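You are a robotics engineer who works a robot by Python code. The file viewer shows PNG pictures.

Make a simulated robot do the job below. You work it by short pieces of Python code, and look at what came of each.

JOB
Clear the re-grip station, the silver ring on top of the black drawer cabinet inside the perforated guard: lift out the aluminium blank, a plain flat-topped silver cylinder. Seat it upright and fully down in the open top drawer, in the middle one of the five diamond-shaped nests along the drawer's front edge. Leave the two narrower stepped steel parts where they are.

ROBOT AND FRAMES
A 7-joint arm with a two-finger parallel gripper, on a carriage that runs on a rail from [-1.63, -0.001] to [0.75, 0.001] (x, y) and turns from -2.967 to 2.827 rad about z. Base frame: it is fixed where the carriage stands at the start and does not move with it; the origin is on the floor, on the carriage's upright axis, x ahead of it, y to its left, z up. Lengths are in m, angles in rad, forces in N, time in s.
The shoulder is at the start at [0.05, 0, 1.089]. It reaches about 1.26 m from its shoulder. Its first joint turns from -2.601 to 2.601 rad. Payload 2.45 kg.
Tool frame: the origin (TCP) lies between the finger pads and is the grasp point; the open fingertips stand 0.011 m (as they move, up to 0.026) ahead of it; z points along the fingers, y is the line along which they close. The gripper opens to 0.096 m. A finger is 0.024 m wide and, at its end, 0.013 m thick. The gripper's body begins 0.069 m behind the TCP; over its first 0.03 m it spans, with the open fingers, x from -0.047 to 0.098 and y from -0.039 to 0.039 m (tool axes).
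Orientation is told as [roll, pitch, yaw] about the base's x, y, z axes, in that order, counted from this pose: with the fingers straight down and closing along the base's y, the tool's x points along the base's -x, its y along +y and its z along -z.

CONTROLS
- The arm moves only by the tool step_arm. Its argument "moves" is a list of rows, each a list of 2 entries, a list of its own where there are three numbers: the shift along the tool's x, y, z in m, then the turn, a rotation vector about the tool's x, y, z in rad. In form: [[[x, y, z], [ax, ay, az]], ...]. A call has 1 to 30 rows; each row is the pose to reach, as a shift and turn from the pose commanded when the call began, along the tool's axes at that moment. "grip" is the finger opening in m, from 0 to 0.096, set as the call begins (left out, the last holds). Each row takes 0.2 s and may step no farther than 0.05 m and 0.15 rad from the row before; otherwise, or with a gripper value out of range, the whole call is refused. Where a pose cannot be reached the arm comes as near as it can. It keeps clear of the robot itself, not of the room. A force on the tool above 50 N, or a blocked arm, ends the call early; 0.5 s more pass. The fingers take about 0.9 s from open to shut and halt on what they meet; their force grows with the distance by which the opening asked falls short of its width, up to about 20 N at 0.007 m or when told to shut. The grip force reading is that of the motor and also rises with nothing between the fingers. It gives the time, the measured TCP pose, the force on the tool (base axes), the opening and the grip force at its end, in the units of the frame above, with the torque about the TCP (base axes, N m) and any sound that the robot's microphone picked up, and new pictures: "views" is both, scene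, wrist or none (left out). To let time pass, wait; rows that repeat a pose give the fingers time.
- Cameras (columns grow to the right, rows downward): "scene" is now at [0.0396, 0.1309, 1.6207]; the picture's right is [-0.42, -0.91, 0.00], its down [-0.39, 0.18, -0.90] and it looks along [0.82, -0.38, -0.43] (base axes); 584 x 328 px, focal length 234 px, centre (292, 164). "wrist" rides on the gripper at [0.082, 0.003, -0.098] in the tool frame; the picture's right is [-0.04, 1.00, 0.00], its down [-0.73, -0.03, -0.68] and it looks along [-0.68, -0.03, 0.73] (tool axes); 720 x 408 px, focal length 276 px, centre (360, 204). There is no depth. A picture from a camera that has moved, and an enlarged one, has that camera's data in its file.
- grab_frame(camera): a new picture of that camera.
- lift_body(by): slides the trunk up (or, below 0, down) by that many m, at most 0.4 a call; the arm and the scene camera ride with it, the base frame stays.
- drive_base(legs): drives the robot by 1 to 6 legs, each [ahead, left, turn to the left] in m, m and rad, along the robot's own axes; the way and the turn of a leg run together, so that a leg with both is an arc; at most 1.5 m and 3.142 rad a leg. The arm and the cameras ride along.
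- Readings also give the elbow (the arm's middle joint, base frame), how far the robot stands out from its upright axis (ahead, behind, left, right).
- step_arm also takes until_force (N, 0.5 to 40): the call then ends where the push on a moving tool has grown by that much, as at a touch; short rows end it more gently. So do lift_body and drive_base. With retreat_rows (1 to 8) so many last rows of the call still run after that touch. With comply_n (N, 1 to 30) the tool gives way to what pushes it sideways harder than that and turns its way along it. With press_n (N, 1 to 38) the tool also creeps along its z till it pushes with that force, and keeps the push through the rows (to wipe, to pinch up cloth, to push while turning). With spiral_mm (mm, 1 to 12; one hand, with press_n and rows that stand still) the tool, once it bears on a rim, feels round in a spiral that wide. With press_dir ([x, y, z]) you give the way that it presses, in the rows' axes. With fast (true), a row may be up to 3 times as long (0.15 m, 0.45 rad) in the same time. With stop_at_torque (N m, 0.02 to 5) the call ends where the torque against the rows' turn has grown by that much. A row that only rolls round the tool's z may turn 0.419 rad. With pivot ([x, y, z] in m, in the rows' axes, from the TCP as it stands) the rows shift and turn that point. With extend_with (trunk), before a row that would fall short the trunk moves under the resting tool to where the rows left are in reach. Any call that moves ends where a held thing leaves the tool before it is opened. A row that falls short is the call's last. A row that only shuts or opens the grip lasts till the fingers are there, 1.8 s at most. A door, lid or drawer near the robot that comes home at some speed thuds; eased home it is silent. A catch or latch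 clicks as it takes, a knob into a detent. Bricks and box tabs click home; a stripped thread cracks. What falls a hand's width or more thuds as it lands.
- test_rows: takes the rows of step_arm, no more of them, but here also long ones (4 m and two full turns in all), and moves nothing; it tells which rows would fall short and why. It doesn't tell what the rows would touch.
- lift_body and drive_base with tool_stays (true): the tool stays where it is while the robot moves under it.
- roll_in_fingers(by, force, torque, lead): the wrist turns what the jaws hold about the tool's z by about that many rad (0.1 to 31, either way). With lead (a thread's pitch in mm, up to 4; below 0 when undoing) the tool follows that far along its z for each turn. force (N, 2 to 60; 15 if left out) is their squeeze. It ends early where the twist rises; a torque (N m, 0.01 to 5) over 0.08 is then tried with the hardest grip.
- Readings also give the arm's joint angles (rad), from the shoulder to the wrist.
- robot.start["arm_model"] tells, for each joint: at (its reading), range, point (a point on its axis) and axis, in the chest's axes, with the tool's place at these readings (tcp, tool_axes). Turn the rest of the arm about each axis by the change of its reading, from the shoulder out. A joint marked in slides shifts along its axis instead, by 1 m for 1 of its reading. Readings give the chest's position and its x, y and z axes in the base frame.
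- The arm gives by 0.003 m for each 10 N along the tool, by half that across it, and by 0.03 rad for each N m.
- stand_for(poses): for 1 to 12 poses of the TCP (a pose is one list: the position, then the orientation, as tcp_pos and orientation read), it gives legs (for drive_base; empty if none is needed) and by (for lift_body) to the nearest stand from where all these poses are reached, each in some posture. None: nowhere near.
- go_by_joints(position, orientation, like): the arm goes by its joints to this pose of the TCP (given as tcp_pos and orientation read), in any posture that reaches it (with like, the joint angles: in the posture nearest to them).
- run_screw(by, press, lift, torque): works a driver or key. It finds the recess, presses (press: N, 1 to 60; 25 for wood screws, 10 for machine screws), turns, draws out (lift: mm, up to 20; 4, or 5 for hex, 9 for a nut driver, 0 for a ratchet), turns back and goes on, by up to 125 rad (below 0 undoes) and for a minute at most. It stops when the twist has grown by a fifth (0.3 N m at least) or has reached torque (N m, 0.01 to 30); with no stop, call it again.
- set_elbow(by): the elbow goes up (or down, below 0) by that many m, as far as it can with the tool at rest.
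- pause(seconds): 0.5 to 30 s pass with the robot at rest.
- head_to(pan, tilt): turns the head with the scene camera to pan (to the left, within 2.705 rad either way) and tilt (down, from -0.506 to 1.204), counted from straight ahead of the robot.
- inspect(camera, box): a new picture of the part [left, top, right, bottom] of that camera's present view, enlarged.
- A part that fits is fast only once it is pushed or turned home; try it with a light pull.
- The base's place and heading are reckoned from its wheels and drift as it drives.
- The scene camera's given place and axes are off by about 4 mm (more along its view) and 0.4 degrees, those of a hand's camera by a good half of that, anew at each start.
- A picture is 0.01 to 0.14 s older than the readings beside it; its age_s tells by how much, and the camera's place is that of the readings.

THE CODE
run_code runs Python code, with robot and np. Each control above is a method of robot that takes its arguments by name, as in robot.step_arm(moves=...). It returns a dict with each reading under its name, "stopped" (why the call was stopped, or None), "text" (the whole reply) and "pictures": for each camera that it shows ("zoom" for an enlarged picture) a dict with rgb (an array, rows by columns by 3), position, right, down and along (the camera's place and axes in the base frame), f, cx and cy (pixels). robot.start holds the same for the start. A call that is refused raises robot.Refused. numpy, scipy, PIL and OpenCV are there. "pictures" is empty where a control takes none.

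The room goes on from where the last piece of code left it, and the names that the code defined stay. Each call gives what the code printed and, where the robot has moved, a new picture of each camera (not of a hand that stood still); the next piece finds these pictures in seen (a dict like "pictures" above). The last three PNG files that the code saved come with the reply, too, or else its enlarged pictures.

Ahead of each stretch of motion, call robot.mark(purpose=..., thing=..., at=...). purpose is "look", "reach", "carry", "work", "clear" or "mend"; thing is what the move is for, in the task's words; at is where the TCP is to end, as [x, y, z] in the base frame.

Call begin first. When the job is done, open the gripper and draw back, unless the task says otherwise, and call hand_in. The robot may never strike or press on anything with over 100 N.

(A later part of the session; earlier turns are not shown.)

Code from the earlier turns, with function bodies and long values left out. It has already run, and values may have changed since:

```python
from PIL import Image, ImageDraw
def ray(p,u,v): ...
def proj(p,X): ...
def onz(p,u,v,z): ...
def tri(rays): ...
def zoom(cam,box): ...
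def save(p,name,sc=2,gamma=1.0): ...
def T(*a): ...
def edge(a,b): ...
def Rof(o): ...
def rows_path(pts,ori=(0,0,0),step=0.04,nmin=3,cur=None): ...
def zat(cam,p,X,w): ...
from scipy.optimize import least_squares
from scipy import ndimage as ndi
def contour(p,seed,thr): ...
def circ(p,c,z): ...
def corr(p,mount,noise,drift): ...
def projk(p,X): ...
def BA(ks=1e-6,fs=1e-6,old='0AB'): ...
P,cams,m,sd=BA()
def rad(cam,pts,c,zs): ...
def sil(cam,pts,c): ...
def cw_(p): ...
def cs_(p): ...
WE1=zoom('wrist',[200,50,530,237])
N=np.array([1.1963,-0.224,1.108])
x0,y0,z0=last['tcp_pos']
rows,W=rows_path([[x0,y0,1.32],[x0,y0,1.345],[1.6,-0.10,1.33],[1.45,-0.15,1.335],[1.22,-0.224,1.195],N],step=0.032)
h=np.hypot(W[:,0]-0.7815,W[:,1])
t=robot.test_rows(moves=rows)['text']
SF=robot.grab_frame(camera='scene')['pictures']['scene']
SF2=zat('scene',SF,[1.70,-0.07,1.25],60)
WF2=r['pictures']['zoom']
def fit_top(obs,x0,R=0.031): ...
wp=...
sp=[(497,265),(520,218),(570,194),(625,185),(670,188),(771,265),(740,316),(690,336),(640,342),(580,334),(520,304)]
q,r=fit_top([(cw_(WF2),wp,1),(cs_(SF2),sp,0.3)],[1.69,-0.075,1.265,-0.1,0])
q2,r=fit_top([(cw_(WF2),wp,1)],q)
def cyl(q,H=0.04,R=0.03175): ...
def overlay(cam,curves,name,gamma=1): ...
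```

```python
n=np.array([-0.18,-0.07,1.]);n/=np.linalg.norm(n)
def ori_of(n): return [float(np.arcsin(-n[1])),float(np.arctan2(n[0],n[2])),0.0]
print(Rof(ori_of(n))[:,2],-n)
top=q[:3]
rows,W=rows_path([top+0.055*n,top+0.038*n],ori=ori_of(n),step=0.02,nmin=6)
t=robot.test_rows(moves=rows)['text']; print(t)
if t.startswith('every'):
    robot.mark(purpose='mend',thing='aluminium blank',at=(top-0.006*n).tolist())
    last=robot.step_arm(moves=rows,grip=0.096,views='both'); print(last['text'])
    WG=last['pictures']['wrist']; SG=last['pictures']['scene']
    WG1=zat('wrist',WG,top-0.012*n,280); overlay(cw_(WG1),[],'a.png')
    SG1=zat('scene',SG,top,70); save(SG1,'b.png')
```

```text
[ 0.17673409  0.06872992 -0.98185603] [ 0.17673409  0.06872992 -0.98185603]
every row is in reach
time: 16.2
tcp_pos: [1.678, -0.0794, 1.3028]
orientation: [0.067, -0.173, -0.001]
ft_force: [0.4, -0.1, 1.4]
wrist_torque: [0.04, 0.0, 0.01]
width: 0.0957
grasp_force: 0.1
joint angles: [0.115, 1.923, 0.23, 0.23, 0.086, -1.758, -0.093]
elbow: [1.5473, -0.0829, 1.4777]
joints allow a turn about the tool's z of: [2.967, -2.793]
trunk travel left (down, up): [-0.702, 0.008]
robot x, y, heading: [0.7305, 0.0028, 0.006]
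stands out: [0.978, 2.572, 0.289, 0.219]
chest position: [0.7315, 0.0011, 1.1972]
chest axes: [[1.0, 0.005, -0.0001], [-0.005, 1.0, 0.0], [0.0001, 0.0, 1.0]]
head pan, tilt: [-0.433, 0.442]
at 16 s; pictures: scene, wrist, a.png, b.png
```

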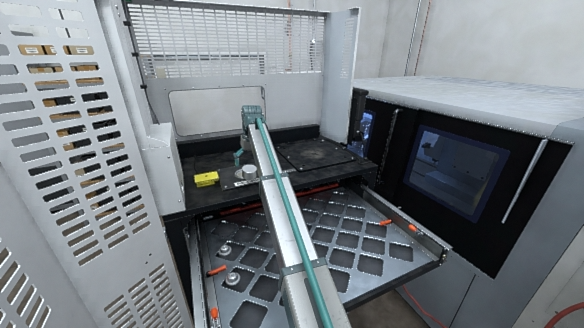

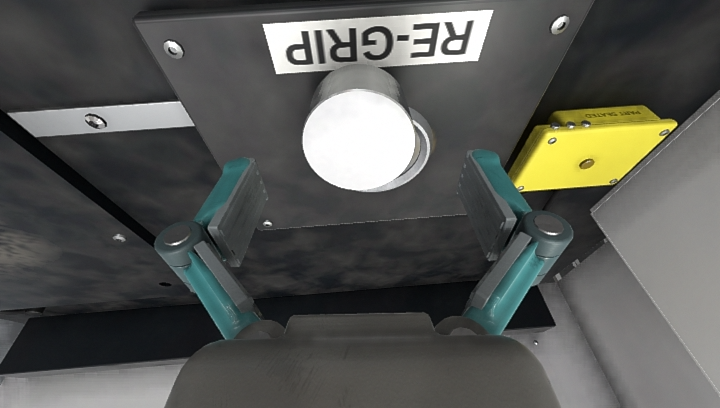

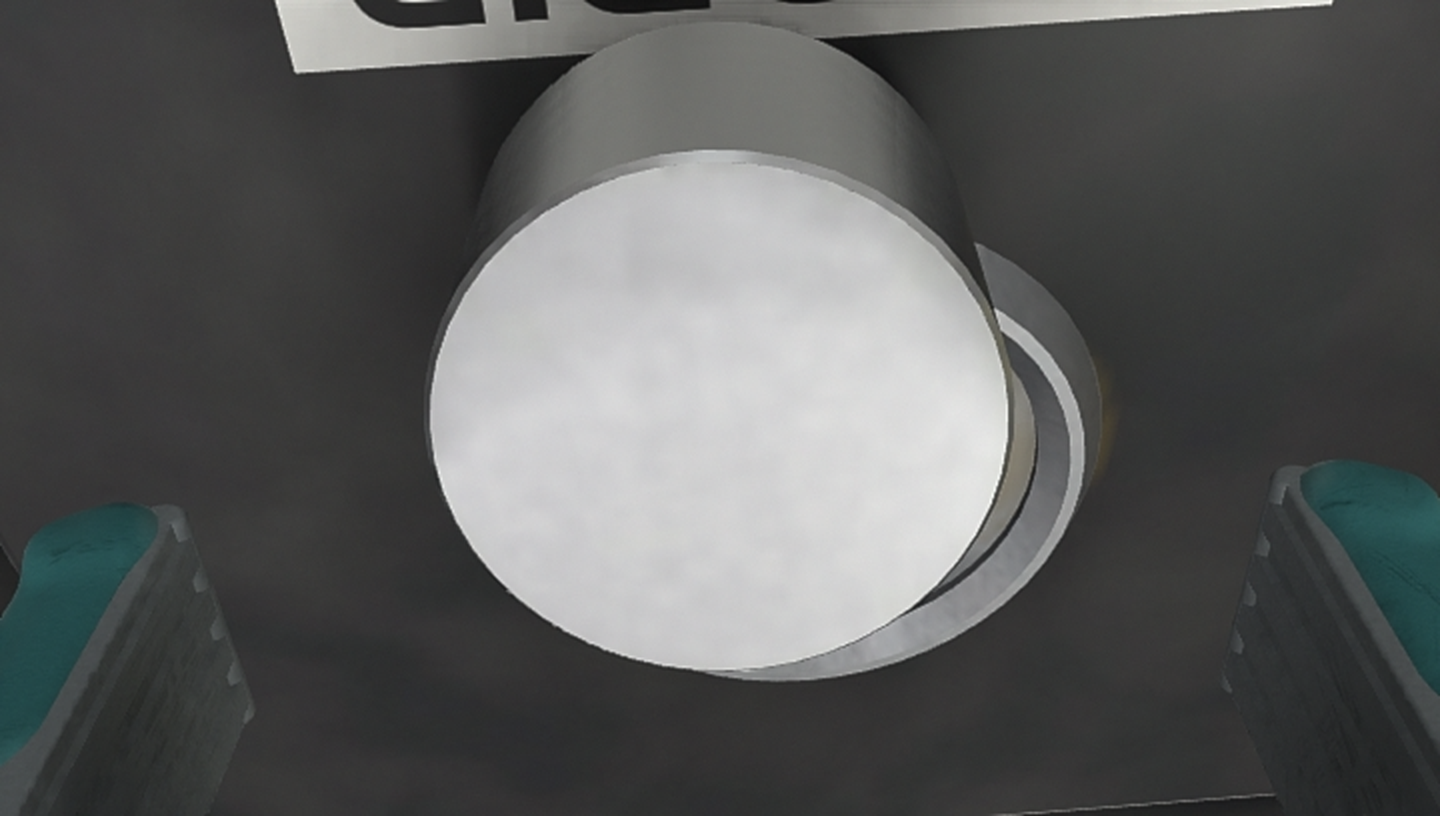

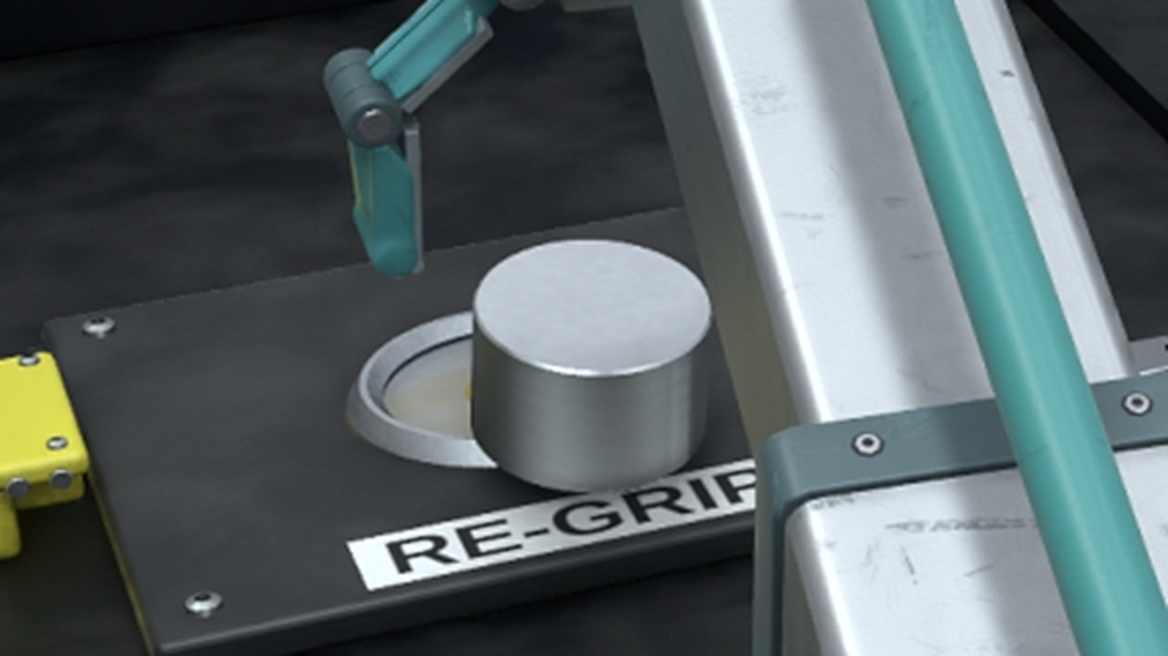

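```python
wp=[(720,163),(600,190),(500,260),(447,340),(430,415),(450,510),(510,591),(600,648),(720,670),(830,651),(915,606),(980,527),(1009,415),(985,315),(920,232),(830,180)]
def refine(p,pts,cen,w=5):
    g=ndi.gaussian_filter(p['rgb'].astype(float).mean(2),0.6);out=[]
    for uv in np.array(pts,float):
        d=uv-np.array(cen);d/=np.linalg.norm(d);s=np.arange(-w,w+.01,0.25)
        xy=(uv+s[:,None]*d)/2-0.5
        val=ndi.map_coordinates(g,[xy[:,1],xy[:,0]],order=3)
        out.append(uv+s[np.argmin(np.gradient(val))]*d)
    return np.array(out)
wpr=refine(WG1,wp,(720,415))
q,r=fit_top([(cw_(WG1),wpr,1)],q); print(q.round(4),r.round(4))
overlay(cw_(WG1),cyl(q),'a.png');overlay(cs_(SG1),cyl(q),'b.png')
Rt=Rof(last['orientation']);n=np.array([q[3],q[4],1]);n/=np.linalg.norm(n)
print('in tool',(Rt.T@(q[:3]-last['tcp_pos'])).round(4),(Rt.T@n).round(3))
```

```text
[ 1.6834 -0.0779  1.266  -0.1619 -0.0635] [-0.0003  0.0002 -0.      0.      0.     -0.0001  0.      0.     -0.
 -0.      0.0001 -0.     -0.     -0.      0.0001  0.0002]
in tool [ 0.001  -0.001   0.0372] [-0.012  0.004 -1.   ]
at 16 s; pictures: a.png, b.png
```

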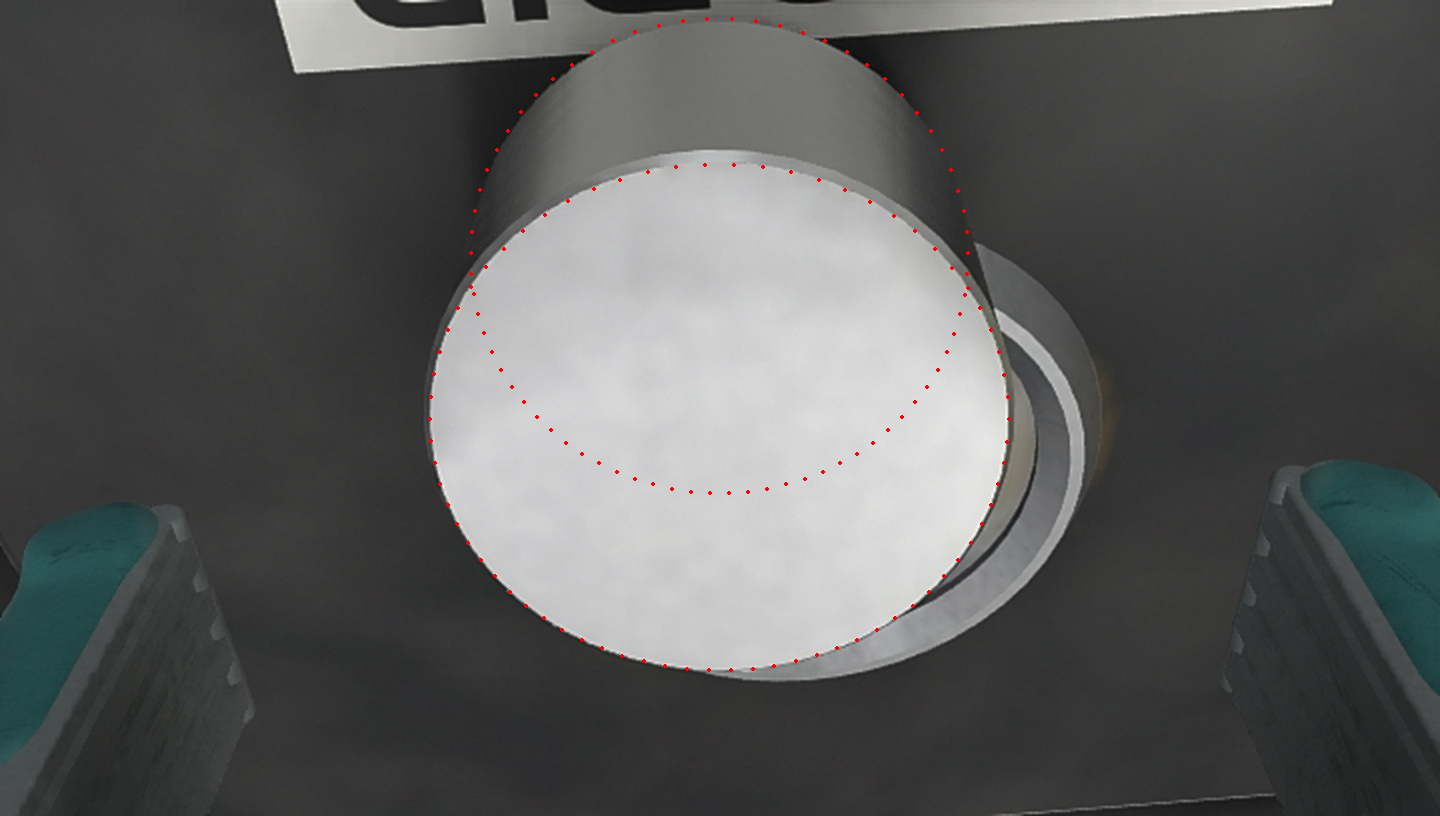

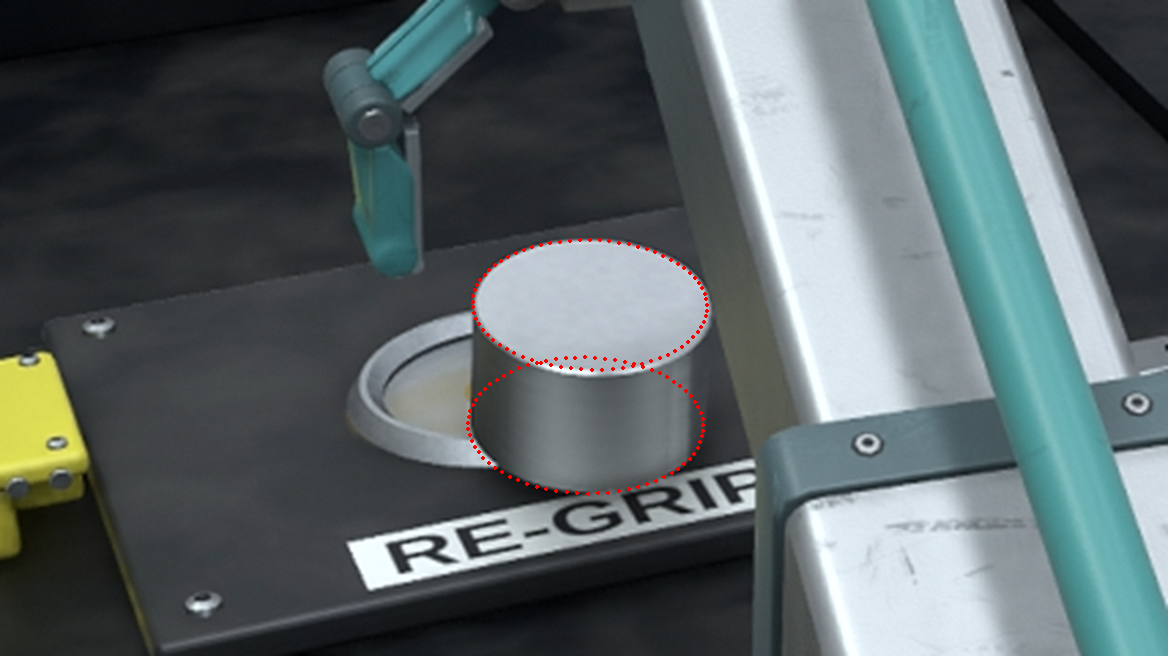

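```python
p0=robot.start['pictures']['wrist']
Rtc=Rof(robot.start['orientation']).T@np.array([p0['right'],p0['down'],p0['along']]).T
def intool(p):
    q=dict(p); q.update(position=np.array([0.082,0.003,-0.098]),right=Rtc[:,0],down=Rtc[:,1],along=Rtc[:,2]); return q
qE,_=fit_top([(intool(WE1),[(700,346),(402,578),(1002,570),(705,810),(466,724),(520,397),(880,391),(930,729)],1)],[0,0,0,0,0]); print('first grip',qE.round(4))
qG,_=fit_top([(intool(WG1),wpr,1)],[0,0,0.037,0,0]); print('now',qG.round(4))
d=np.array([qG[0]-qE[0],qG[1]-qE[1],qG[2]+0.0068]); print(d)
if abs(d[0])<0.003 and abs(d[1])<0.003 and 0.04<d[2]<0.047:
    robot.mark(purpose='mend',thing='aluminium blank',at=(q[:3]-0.0068*n).tolist())
    last=robot.step_arm(moves=[[(d*k).tolist(),[0,0,0]] for k in (0.2,0.55,0.85,1)]); print(last['tcp_pos'],last['ft_force'],last['stopped'])
    last=robot.step_arm(moves=[[[0,0,0],[0,0,0]]]*2,grip=0.0,views='both'); print(last['text'])
    WH1=zoom('wrist',[190,60,530,253]); save(WH1,'a.png',gamma=0.8)
    SH1=zat('scene',last['pictures']['scene'],top,70); save(SH1,'b.png')
```

```text
first grip [ 0.0005  0.0004 -0.0015  0.0072 -0.007 ]
now [ 0.0007 -0.0006  0.0361  0.0128 -0.0015]
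[ 0.00018131 -0.001023    0.0429226 ]
[1.6834, -0.079, 1.2603] [-0.1, 0.0, 0.2] None
time: 18.7
tcp_pos: [1.6833, -0.0789, 1.2602]
orientation: [0.067, -0.173, -0.001]
ft_force: [0.4, -0.2, 0.2]
mean force: [0.05, 0.04, -0.19]
wrist_torque: [0.02, 0.01, 0.0]
width: 0.063
grasp_force: 19.9
joint angles: [0.113, 1.878, 0.227, 0.227, 0.086, -1.71, -0.094]
elbow: [1.5525, -0.083, 1.4427]
joints allow a turn about the tool's z of: [2.967, -2.793]
trunk travel left (down, up): [-0.702, 0.008]
robot x, y, heading: [0.7305, 0.0028, 0.006]
stands out: [0.985, 2.572, 0.289, 0.218]
chest position: [0.7315, 0.0011, 1.1972]
chest axes: [[1.0, 0.005, 0.0], [-0.005, 1.0, 0.0], [0.0, 0.0, 1.0]]
head pan, tilt: [-0.433, 0.442]
at 19 s; pictures: scene, wrist, a.png, b.png
```

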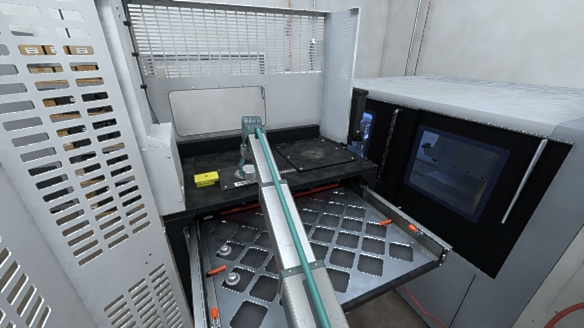

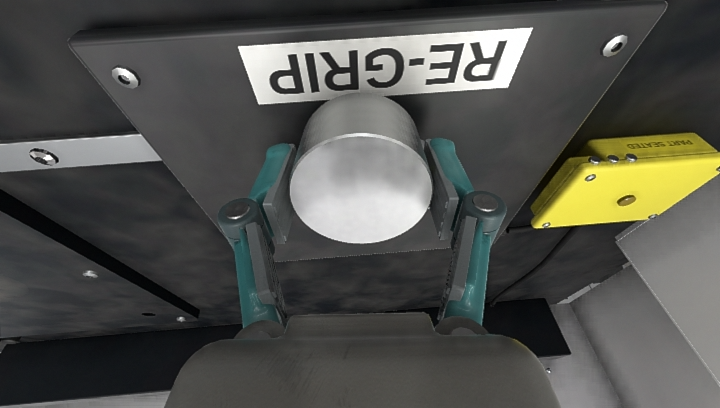

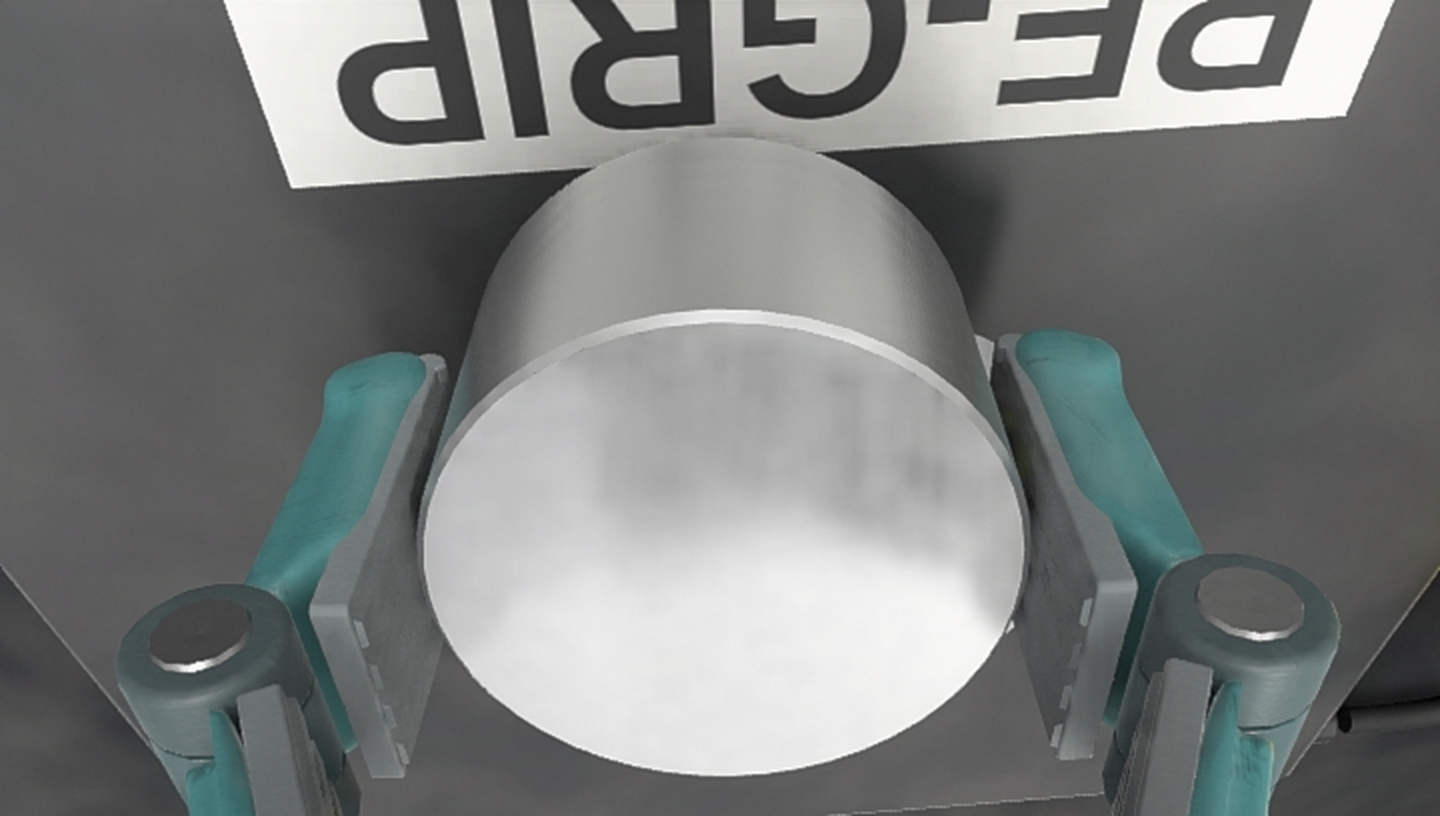

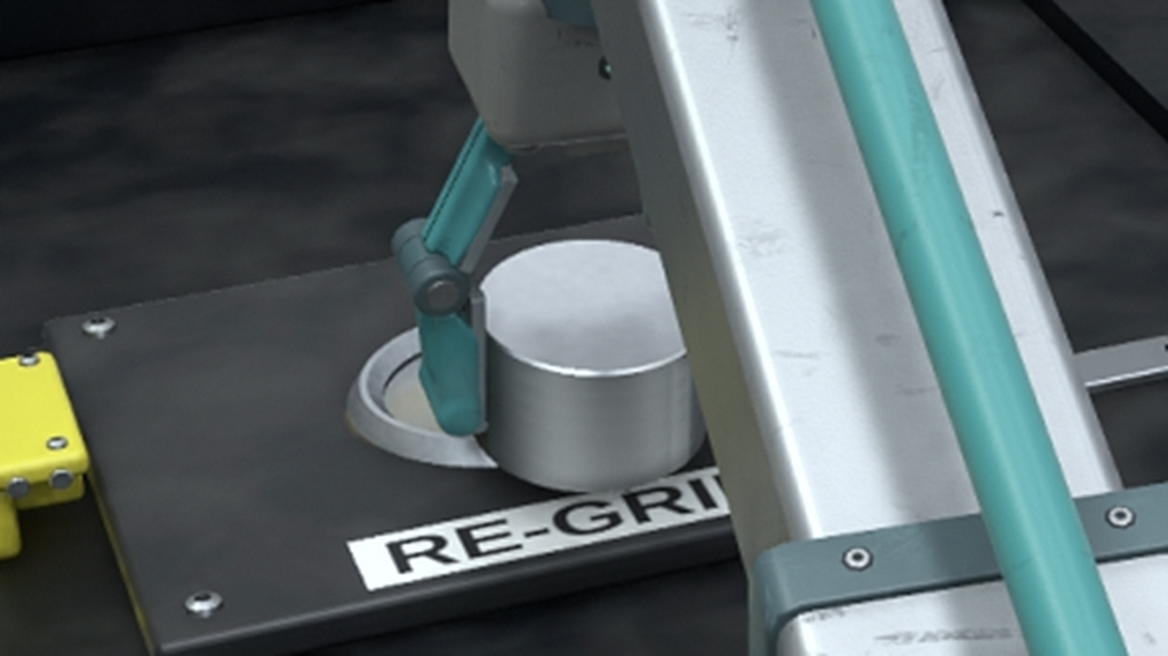

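```python
hp=[(720,323),(600,341),(500,403),(440,483),(424,550),(445,638),(490,695),(600,759),(725,776),(850,754),(950,699),(1005,630),(1024,540),(1005,465),(950,398),(850,342)]
qH,r=fit_top([(intool(WH1),hp,1)],[0,0,0,0,0]); print('grip',qH.round(4),np.abs(r).max())
robot.mark(purpose='mend',thing='aluminium blank',at=[1.6816,-0.0796,1.27])
zs=[0.001,0.0025,0.0045,0.0065,0.0085,0.01,0.01,0.01,0.01,0.01]
last=robot.step_arm(moves=[[[0,0,-z],[0,0,0]] for z in zs],views='both'); print(last['text'])
WI1=zoom('wrist',[190,60,530,253])
def cylt(q,H=0.04,R=0.03175): return cyl(q,-H,R)
overlay(intool(WI1),cylt(qH),'a.png',0.8)
SI1=zat('scene',last['pictures']['scene'],top,70); save(SI1,'b.png')
```

```text
grip [ 0.0005  0.0005 -0.0069  0.0027 -0.0133] 0.0003052427784060244
time: 20.8
tcp_pos: [1.684, -0.0796, 1.2693]
orientation: [0.067, -0.173, -0.001]
ft_force: [1.0, 0.0, -3.6]
mean force: [-0.36, 0.01, -3.31]
wrist_torque: [-0.01, 0.0, 0.0]
width: 0.063
grasp_force: 19.7
joint angles: [0.115, 1.888, 0.227, 0.227, 0.086, -1.723, -0.094]
elbow: [1.5499, -0.083, 1.4505]
joints allow a turn about the tool's z of: [2.967, -2.793]
trunk travel left (down, up): [-0.702, 0.008]
robot x, y, heading: [0.7305, 0.0028, 0.006]
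stands out: [0.984, 2.572, 0.289, 0.219]
chest position: [0.7318, 0.0011, 1.1972]
chest axes: [[1.0, 0.005, -0.0003], [-0.005, 1.0, 0.0], [0.0003, 0.0, 1.0]]
head pan, tilt: [-0.433, 0.442]
at 21 s; pictures: scene, wrist, a.png, b.png
```

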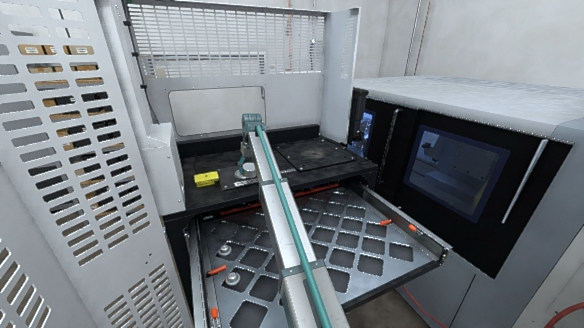

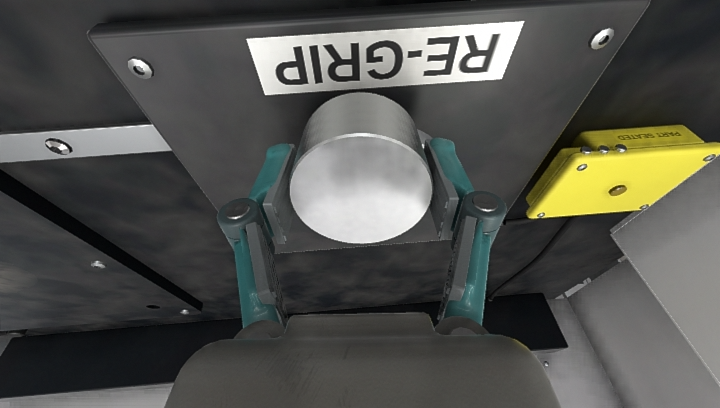

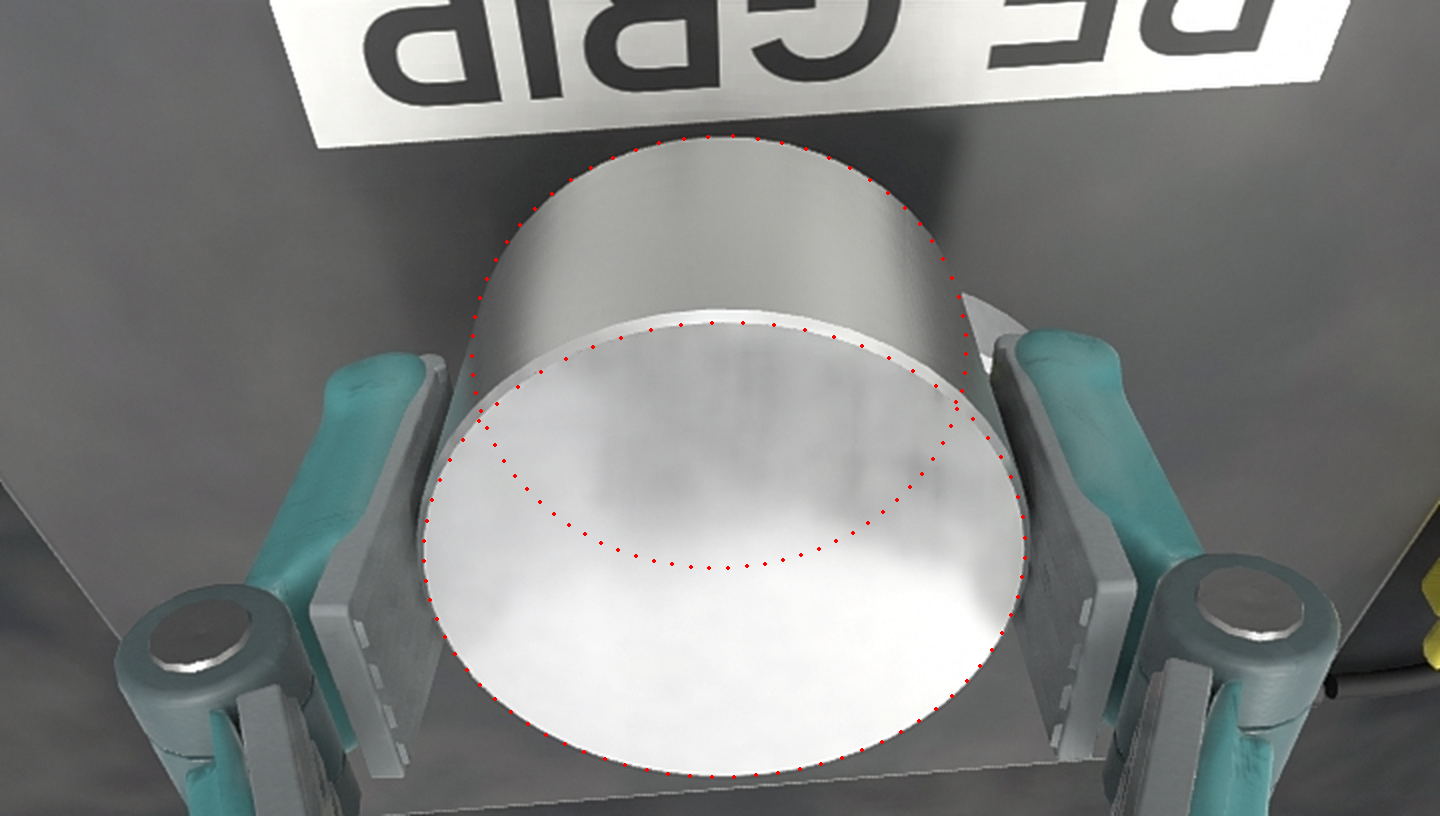

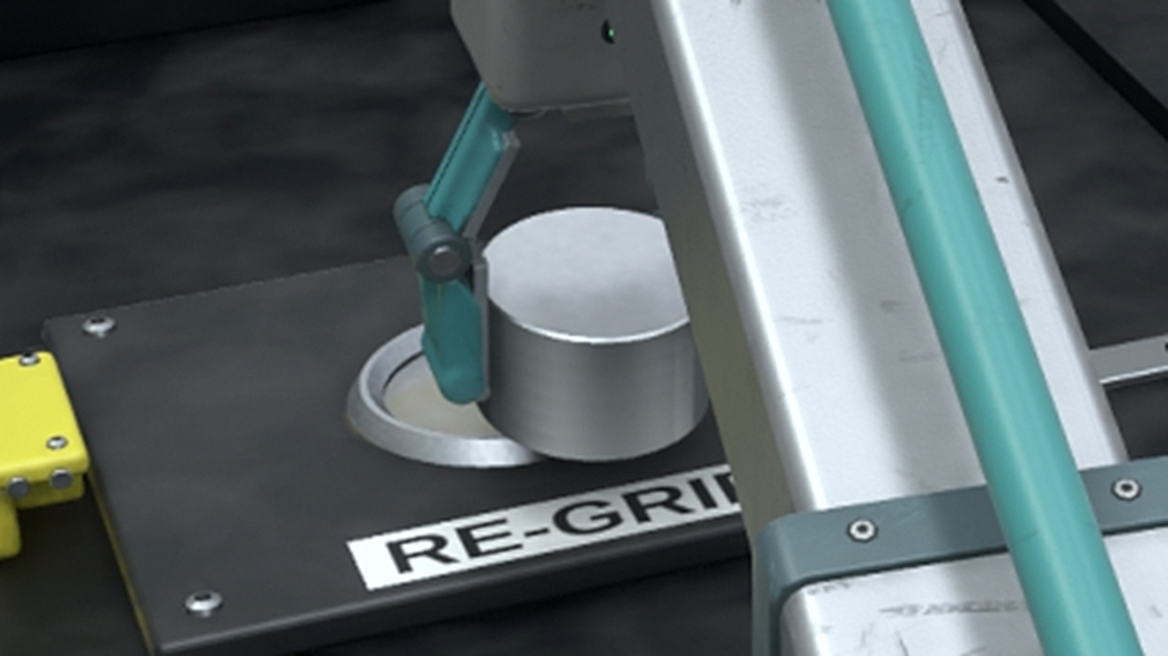

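```python
def slip():
    p=zoom('wrist',[190,60,530,253])
    a=WI1['rgb'].astype(np.float32).mean(2);b=p['rgb'].astype(np.float32).mean(2)
    def edge_(g,lo,hi):
        c=np.abs(np.gradient(g[:,352:372].mean(1)))[lo:hi]; return lo+int(np.argmax(c))
    return p,(edge_(a,370,402),edge_(b,370,402))
rows,W=rows_path([[1.68,-0.081,1.288],[1.64,-0.092,1.286],[1.60,-0.104,1.285]],step=0.011)
print(W.round(3)); t=robot.test_rows(moves=rows)['text']; print(t)
if t.startswith('every'):
    robot.mark(purpose='carry',thing='aluminium blank to the middle front nest',at=[1.1963,-0.224,1.063])
    last=robot.step_arm(moves=rows); print(last['text'])
    p,e=slip(); print(e); overlay(intool(p),cylt(qH),'a.png',0.8)
```

```text
[[ 1.683 -0.08   1.273]
 [ 1.678 -0.081  1.278]
 [ 1.669 -0.084  1.282]
 [ 1.66  -0.087  1.284]
 [ 1.65  -0.089  1.285]
 [ 1.64  -0.092  1.286]
 [ 1.63  -0.095  1.286]
 [ 1.62  -0.098  1.285]
 [ 1.61  -0.101  1.285]
 [ 1.603 -0.103  1.285]
 [ 1.6   -0.104  1.285]]
every row is in reach
time: 23.5
tcp_pos: [1.5978, -0.1039, 1.2855]
orientation: [-0.002, -0.005, 0.003]
ft_force: [-0.1, -0.4, -3.5]
wrist_torque: [0.01, 0.01, 0.03]
width: 0.063
grasp_force: 20.5
joint angles: [0.133, 1.925, 0.208, 0.208, 0.0, -1.92, -0.133]
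elbow: [1.4996, -0.088, 1.4671]
joints allow a turn about the tool's z of: [3.142, -2.793]
trunk travel left (down, up): [-0.702, 0.008]
robot x, y, heading: [0.7305, 0.0028, 0.006]
stands out: [0.913, 2.572, 0.289, 0.218]
chest position: [0.7318, 0.0011, 1.1972]
chest axes: [[1.0, 0.005, -0.0003], [-0.005, 1.0, 0.0001], [0.0003, -0.0001, 1.0]]
head pan, tilt: [-0.433, 0.442]
(388, 388)
at 23 s; pictures: scene, wrist, a.png
```

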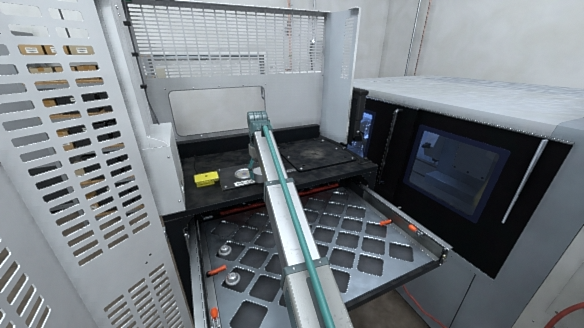

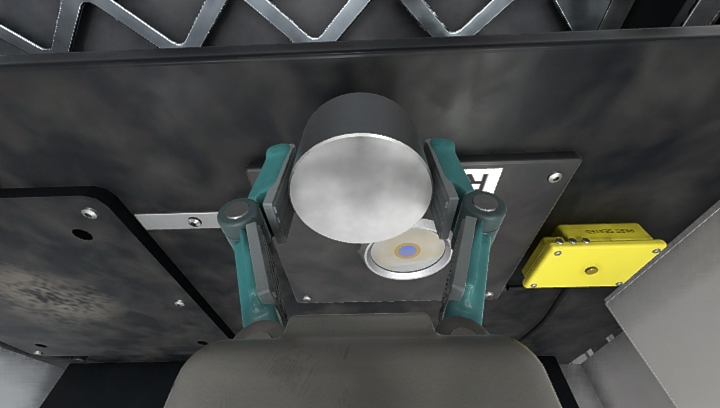

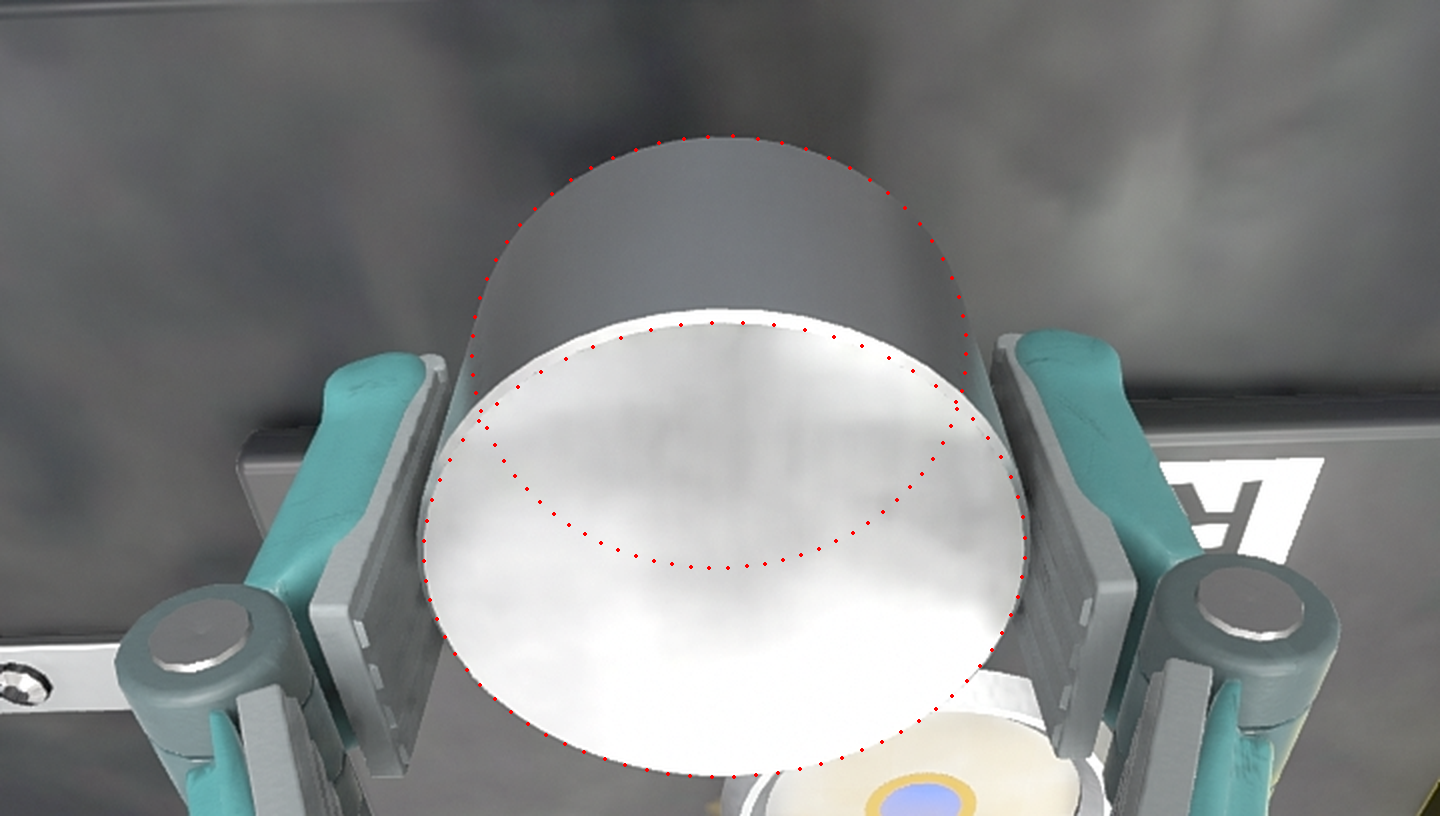

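```python
N=np.array([1.1968,-0.224,1.098])
rows,W=rows_path([[1.48,-0.14,1.288],[1.42,-0.158,1.27],[1.40,-0.165,1.11],[1.25,-0.21,1.125],N],step=0.018)
print(len(rows),W.round(3)); t=robot.test_rows(moves=rows)['text']; print(t)
if t.startswith('every') and W[W[:,0]>1.51,2].min()>1.27:
    robot.mark(purpose='carry',thing='aluminium blank to the middle front nest',at=[1.1968,-0.224,1.063])
    last=robot.step_arm(moves=rows,views='both'); print(last['text'])
    WJ=last['pictures']['wrist']; SJ=last['pictures']['scene']
    p,e=slip(); print(e)
    WJ1=zoom('wrist',[180,0,540,204]); save(WJ1,'a.png',gamma=0.8)
    SJ1=zat('scene',SJ,[1.196,-0.224,1.07],90); save(SJ1,'b.png')
```

```text
29 [[ 1.592 -0.106  1.286]
 [ 1.581 -0.109  1.286]
 [ 1.565 -0.114  1.285]
 [ 1.548 -0.119  1.284]
 [ 1.531 -0.124  1.282]
 [ 1.515 -0.129  1.278]
 [ 1.499 -0.134  1.273]
 [ 1.484 -0.139  1.266]
 [ 1.47  -0.143  1.257]
 [ 1.456 -0.147  1.248]
 [ 1.442 -0.151  1.237]
 [ 1.43  -0.155  1.226]
 [ 1.417 -0.159  1.215]
 [ 1.404 -0.163  1.203]
 [ 1.392 -0.167  1.192]
 [ 1.379 -0.171  1.181]
 [ 1.365 -0.175  1.171]
 [ 1.352 -0.179  1.161]
 [ 1.338 -0.183  1.152]
 [ 1.323 -0.188  1.143]
 [ 1.308 -0.192  1.135]
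 [ 1.293 -0.197  1.129]
 [ 1.277 -0.201  1.123]
 [ 1.261 -0.206  1.118]
 [ 1.245 -0.211  1.113]
 [ 1.229 -0.215  1.109]
 [ 1.213 -0.22   1.104]
 [ 1.202 -0.223  1.1  ]
 [ 1.197 -0.224  1.098]]
every row is in reach
time: 30.0
tcp_pos: [1.1967, -0.2232, 1.0979]
orientation: [0.004, 0.002, 0.004]
ft_force: [0.6, -0.1, -3.9]
wrist_torque: [-0.03, -0.01, 0.0]
width: 0.063
grasp_force: 20.1
joint angles: [0.501, 1.813, 0.014, 0.014, 0.003, -1.817, -0.499]
elbow: [1.1141, -0.1768, 1.288]
joints allow a turn about the tool's z of: [3.491, -2.443]
trunk travel left (down, up): [-0.702, 0.008]
robot x, y, heading: [0.7305, 0.0028, 0.006]
stands out: [0.515, 2.572, 0.289, 0.279]
chest position: [0.7316, 0.001, 1.1972]
chest axes: [[1.0, 0.005, -0.0001], [-0.005, 1.0, 0.0001], [0.0001, -0.0001, 1.0]]
head pan, tilt: [-0.433, 0.442]
(388, 387)
at 30 s; pictures: scene, wrist, a.png, b.png
```

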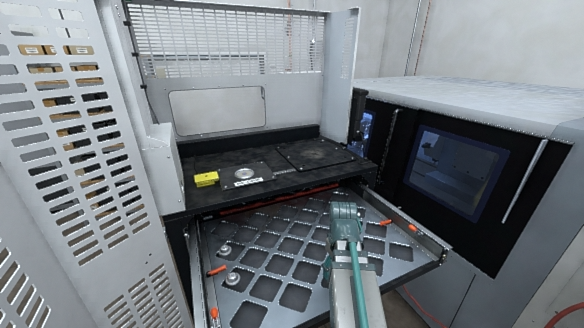

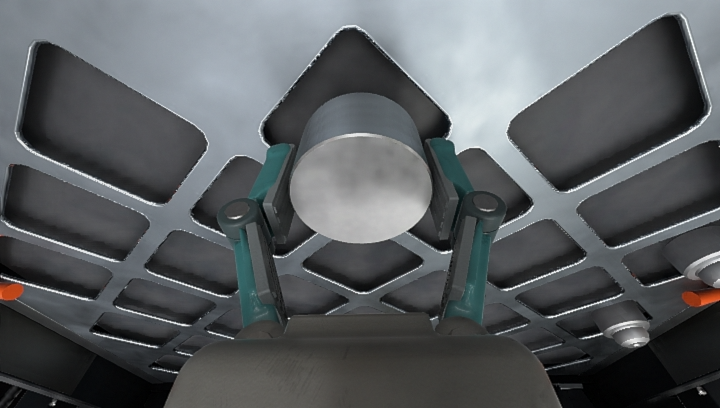

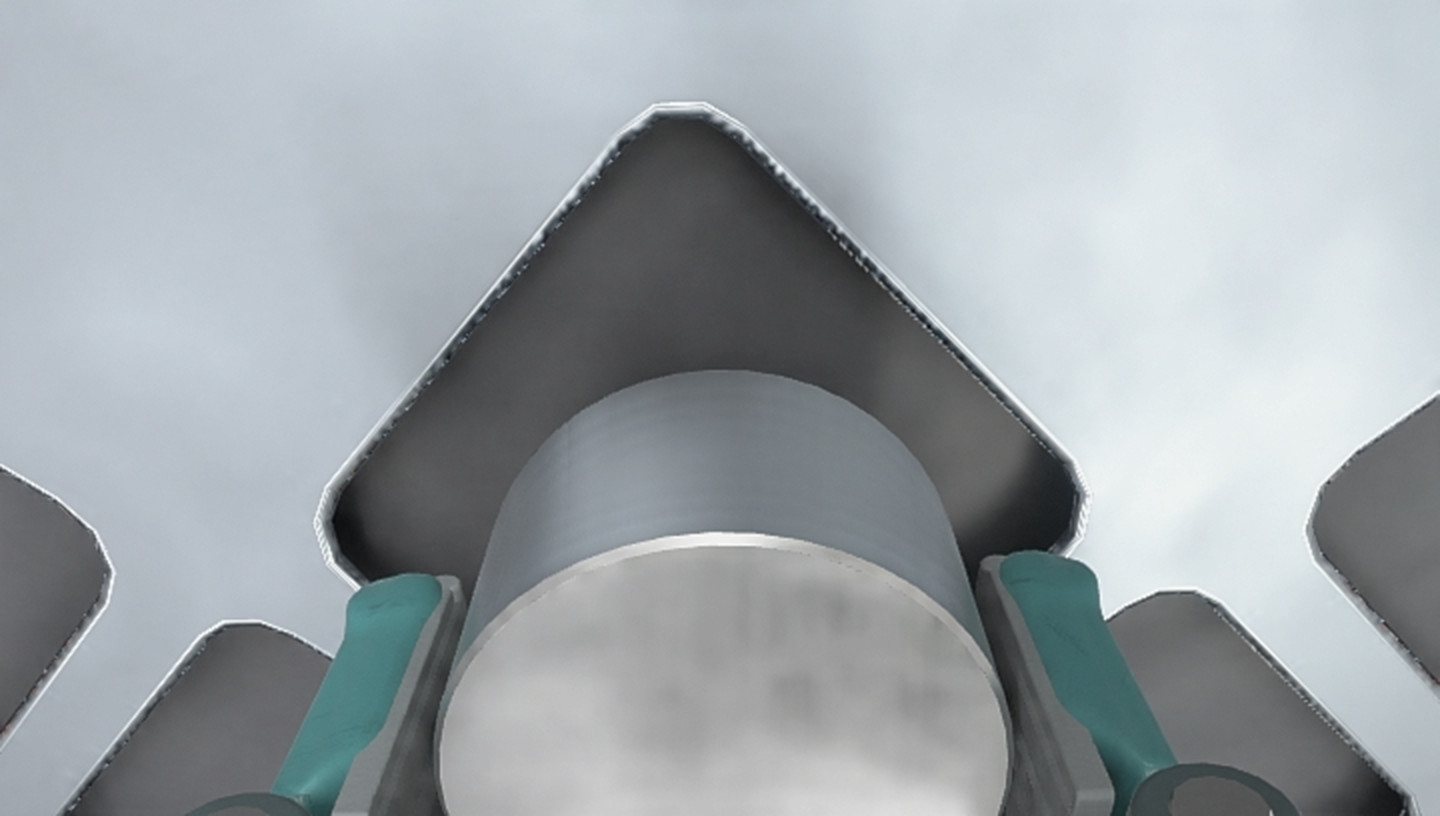

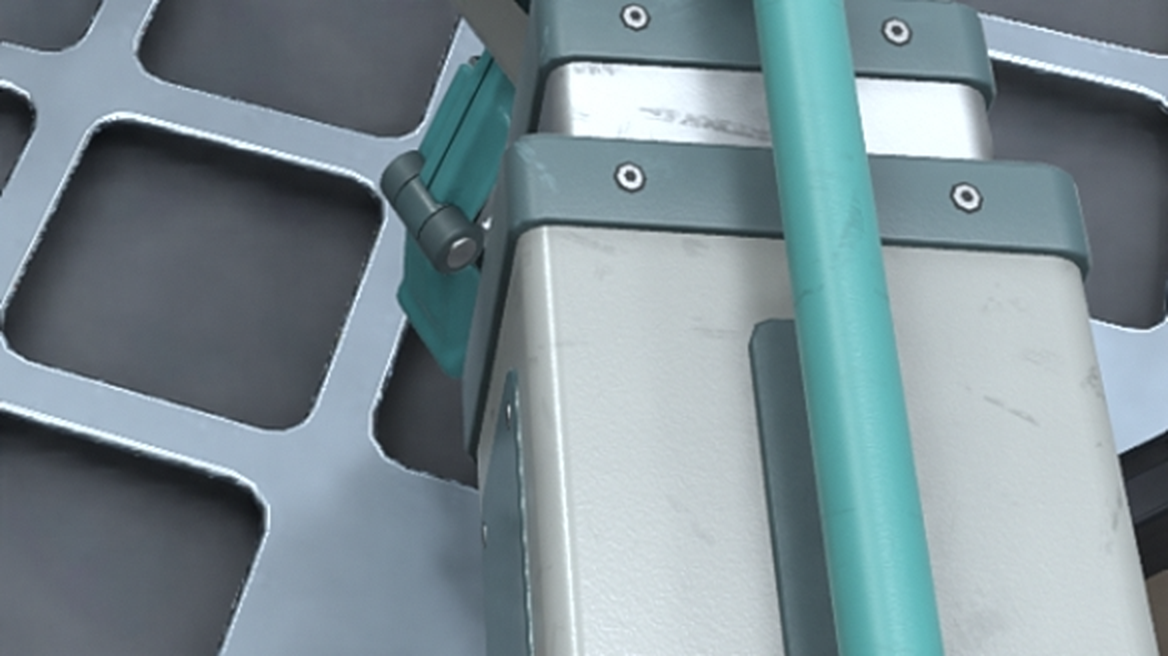

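```python
c=intool(WJ1)
for z in (0.050,0.052,0.054):
    a=[onz(c,u/2,v/2,z) for u,v in [(314,525),(1092,497),(681,100),(116,575),(1304,530)]]
    print(z,np.round(a,4)[:,:2].tolist(),'centre',((a[0]+a[1])/2).round(4),'pitch',(a[4][1]-a[0][1]).round(4),(a[1][1]-a[3][1]).round(4))
print(P['n1r'][1]-P['n3r'][1], P['q1l'][1]-P['n3l'][1])
print(robot.test_rows(moves=[[[0,-0.002,0.04],[0,0,0]]])['text'])
```

```text
0.05 [[0.0056, -0.0594], [0.0056, 0.0538], [0.0565, -0.0023], [-0.0014, -0.0918], [-0.0009, 0.086]] centre [ 0.0056 -0.0028  0.05  ] pitch 0.1454 0.1456
0.052 [[0.0046, -0.0603], [0.0045, 0.0545], [0.0562, -0.0024], [-0.0025, -0.0931], [-0.0021, 0.0871]] centre [ 0.0046 -0.0029  0.052 ] pitch 0.1474 0.1476
0.054 [[0.0036, -0.0611], [0.0035, 0.0552], [0.0558, -0.0024], [-0.0037, -0.0944], [-0.0032, 0.0883]] centre [ 0.0035 -0.003   0.054 ] pitch 0.1494 0.1496
0.2947504125629225 0.294361655537531
every row is in reach
at 30 s; pictures: scene, wrist
```

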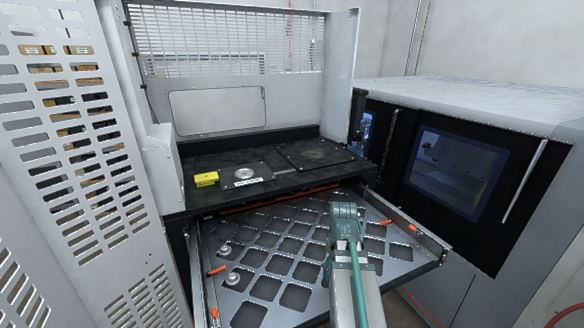

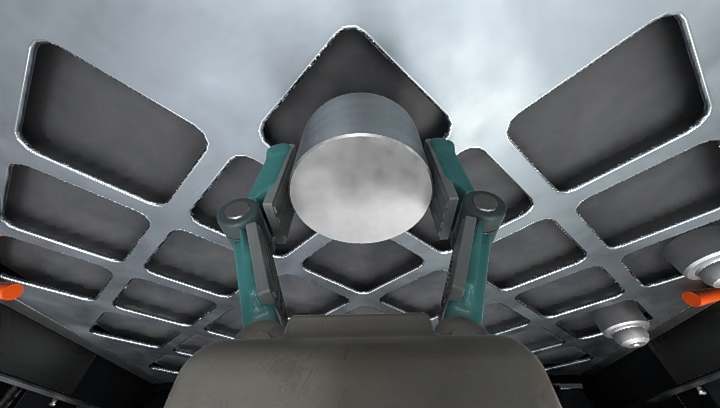

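```python
rows=[[[0.0005*k,-0.003*k,z],[0,0,0]] for k,z in [(0.5,0.005),(1,0.010),(1,0.015),(1,0.020),(1,0.025),(1,0.029),(1,0.032),(1,0.034),(1,0.036),(1,0.038),(1,0.040)]]
robot.mark(purpose='carry',thing='aluminium blank into the middle front nest',at=[1.1962,-0.2262,1.063])
last=robot.step_arm(moves=rows,until_force=5,views='both'); print(last['text'])
p,e=slip(); print(e); overlay(intool(p),cylt(qH),'b.png',0.8)
WK1=zoom('wrist',[180,20,540,224]); save(WK1,'a.png',gamma=0.7)
```

```text
time: 32.7
tcp_pos: [1.1966, -0.2267, 1.0622]
orientation: [0.004, 0.0, 0.006]
ft_force: [0.2, -0.1, -1.3]
wrist_torque: [-0.05, -0.01, 0.01]
width: 0.063
grasp_force: 19.7
joint angles: [0.506, 1.744, 0.01, 0.01, 0.003, -1.745, -0.504]
elbow: [1.1107, -0.1788, 1.2627]
joints allow a turn about the tool's z of: [3.491, -2.443]
trunk travel left (down, up): [-0.702, 0.008]
robot x, y, heading: [0.7305, 0.0028, 0.006]
stands out: [0.515, 2.572, 0.289, 0.282]
chest position: [0.7316, 0.0011, 1.1971]
chest axes: [[1.0, 0.005, -0.0001], [-0.005, 1.0, 0.0], [0.0001, 0.0, 1.0]]
head pan, tilt: [-0.433, 0.442]
stopped in row 11: the force on the tool changed by as much as was asked; the commanded pose now lies on the row's line, as far along as the tool got
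(388, 387)
at 33 s; pictures: scene, wrist, b.png, a.png
```

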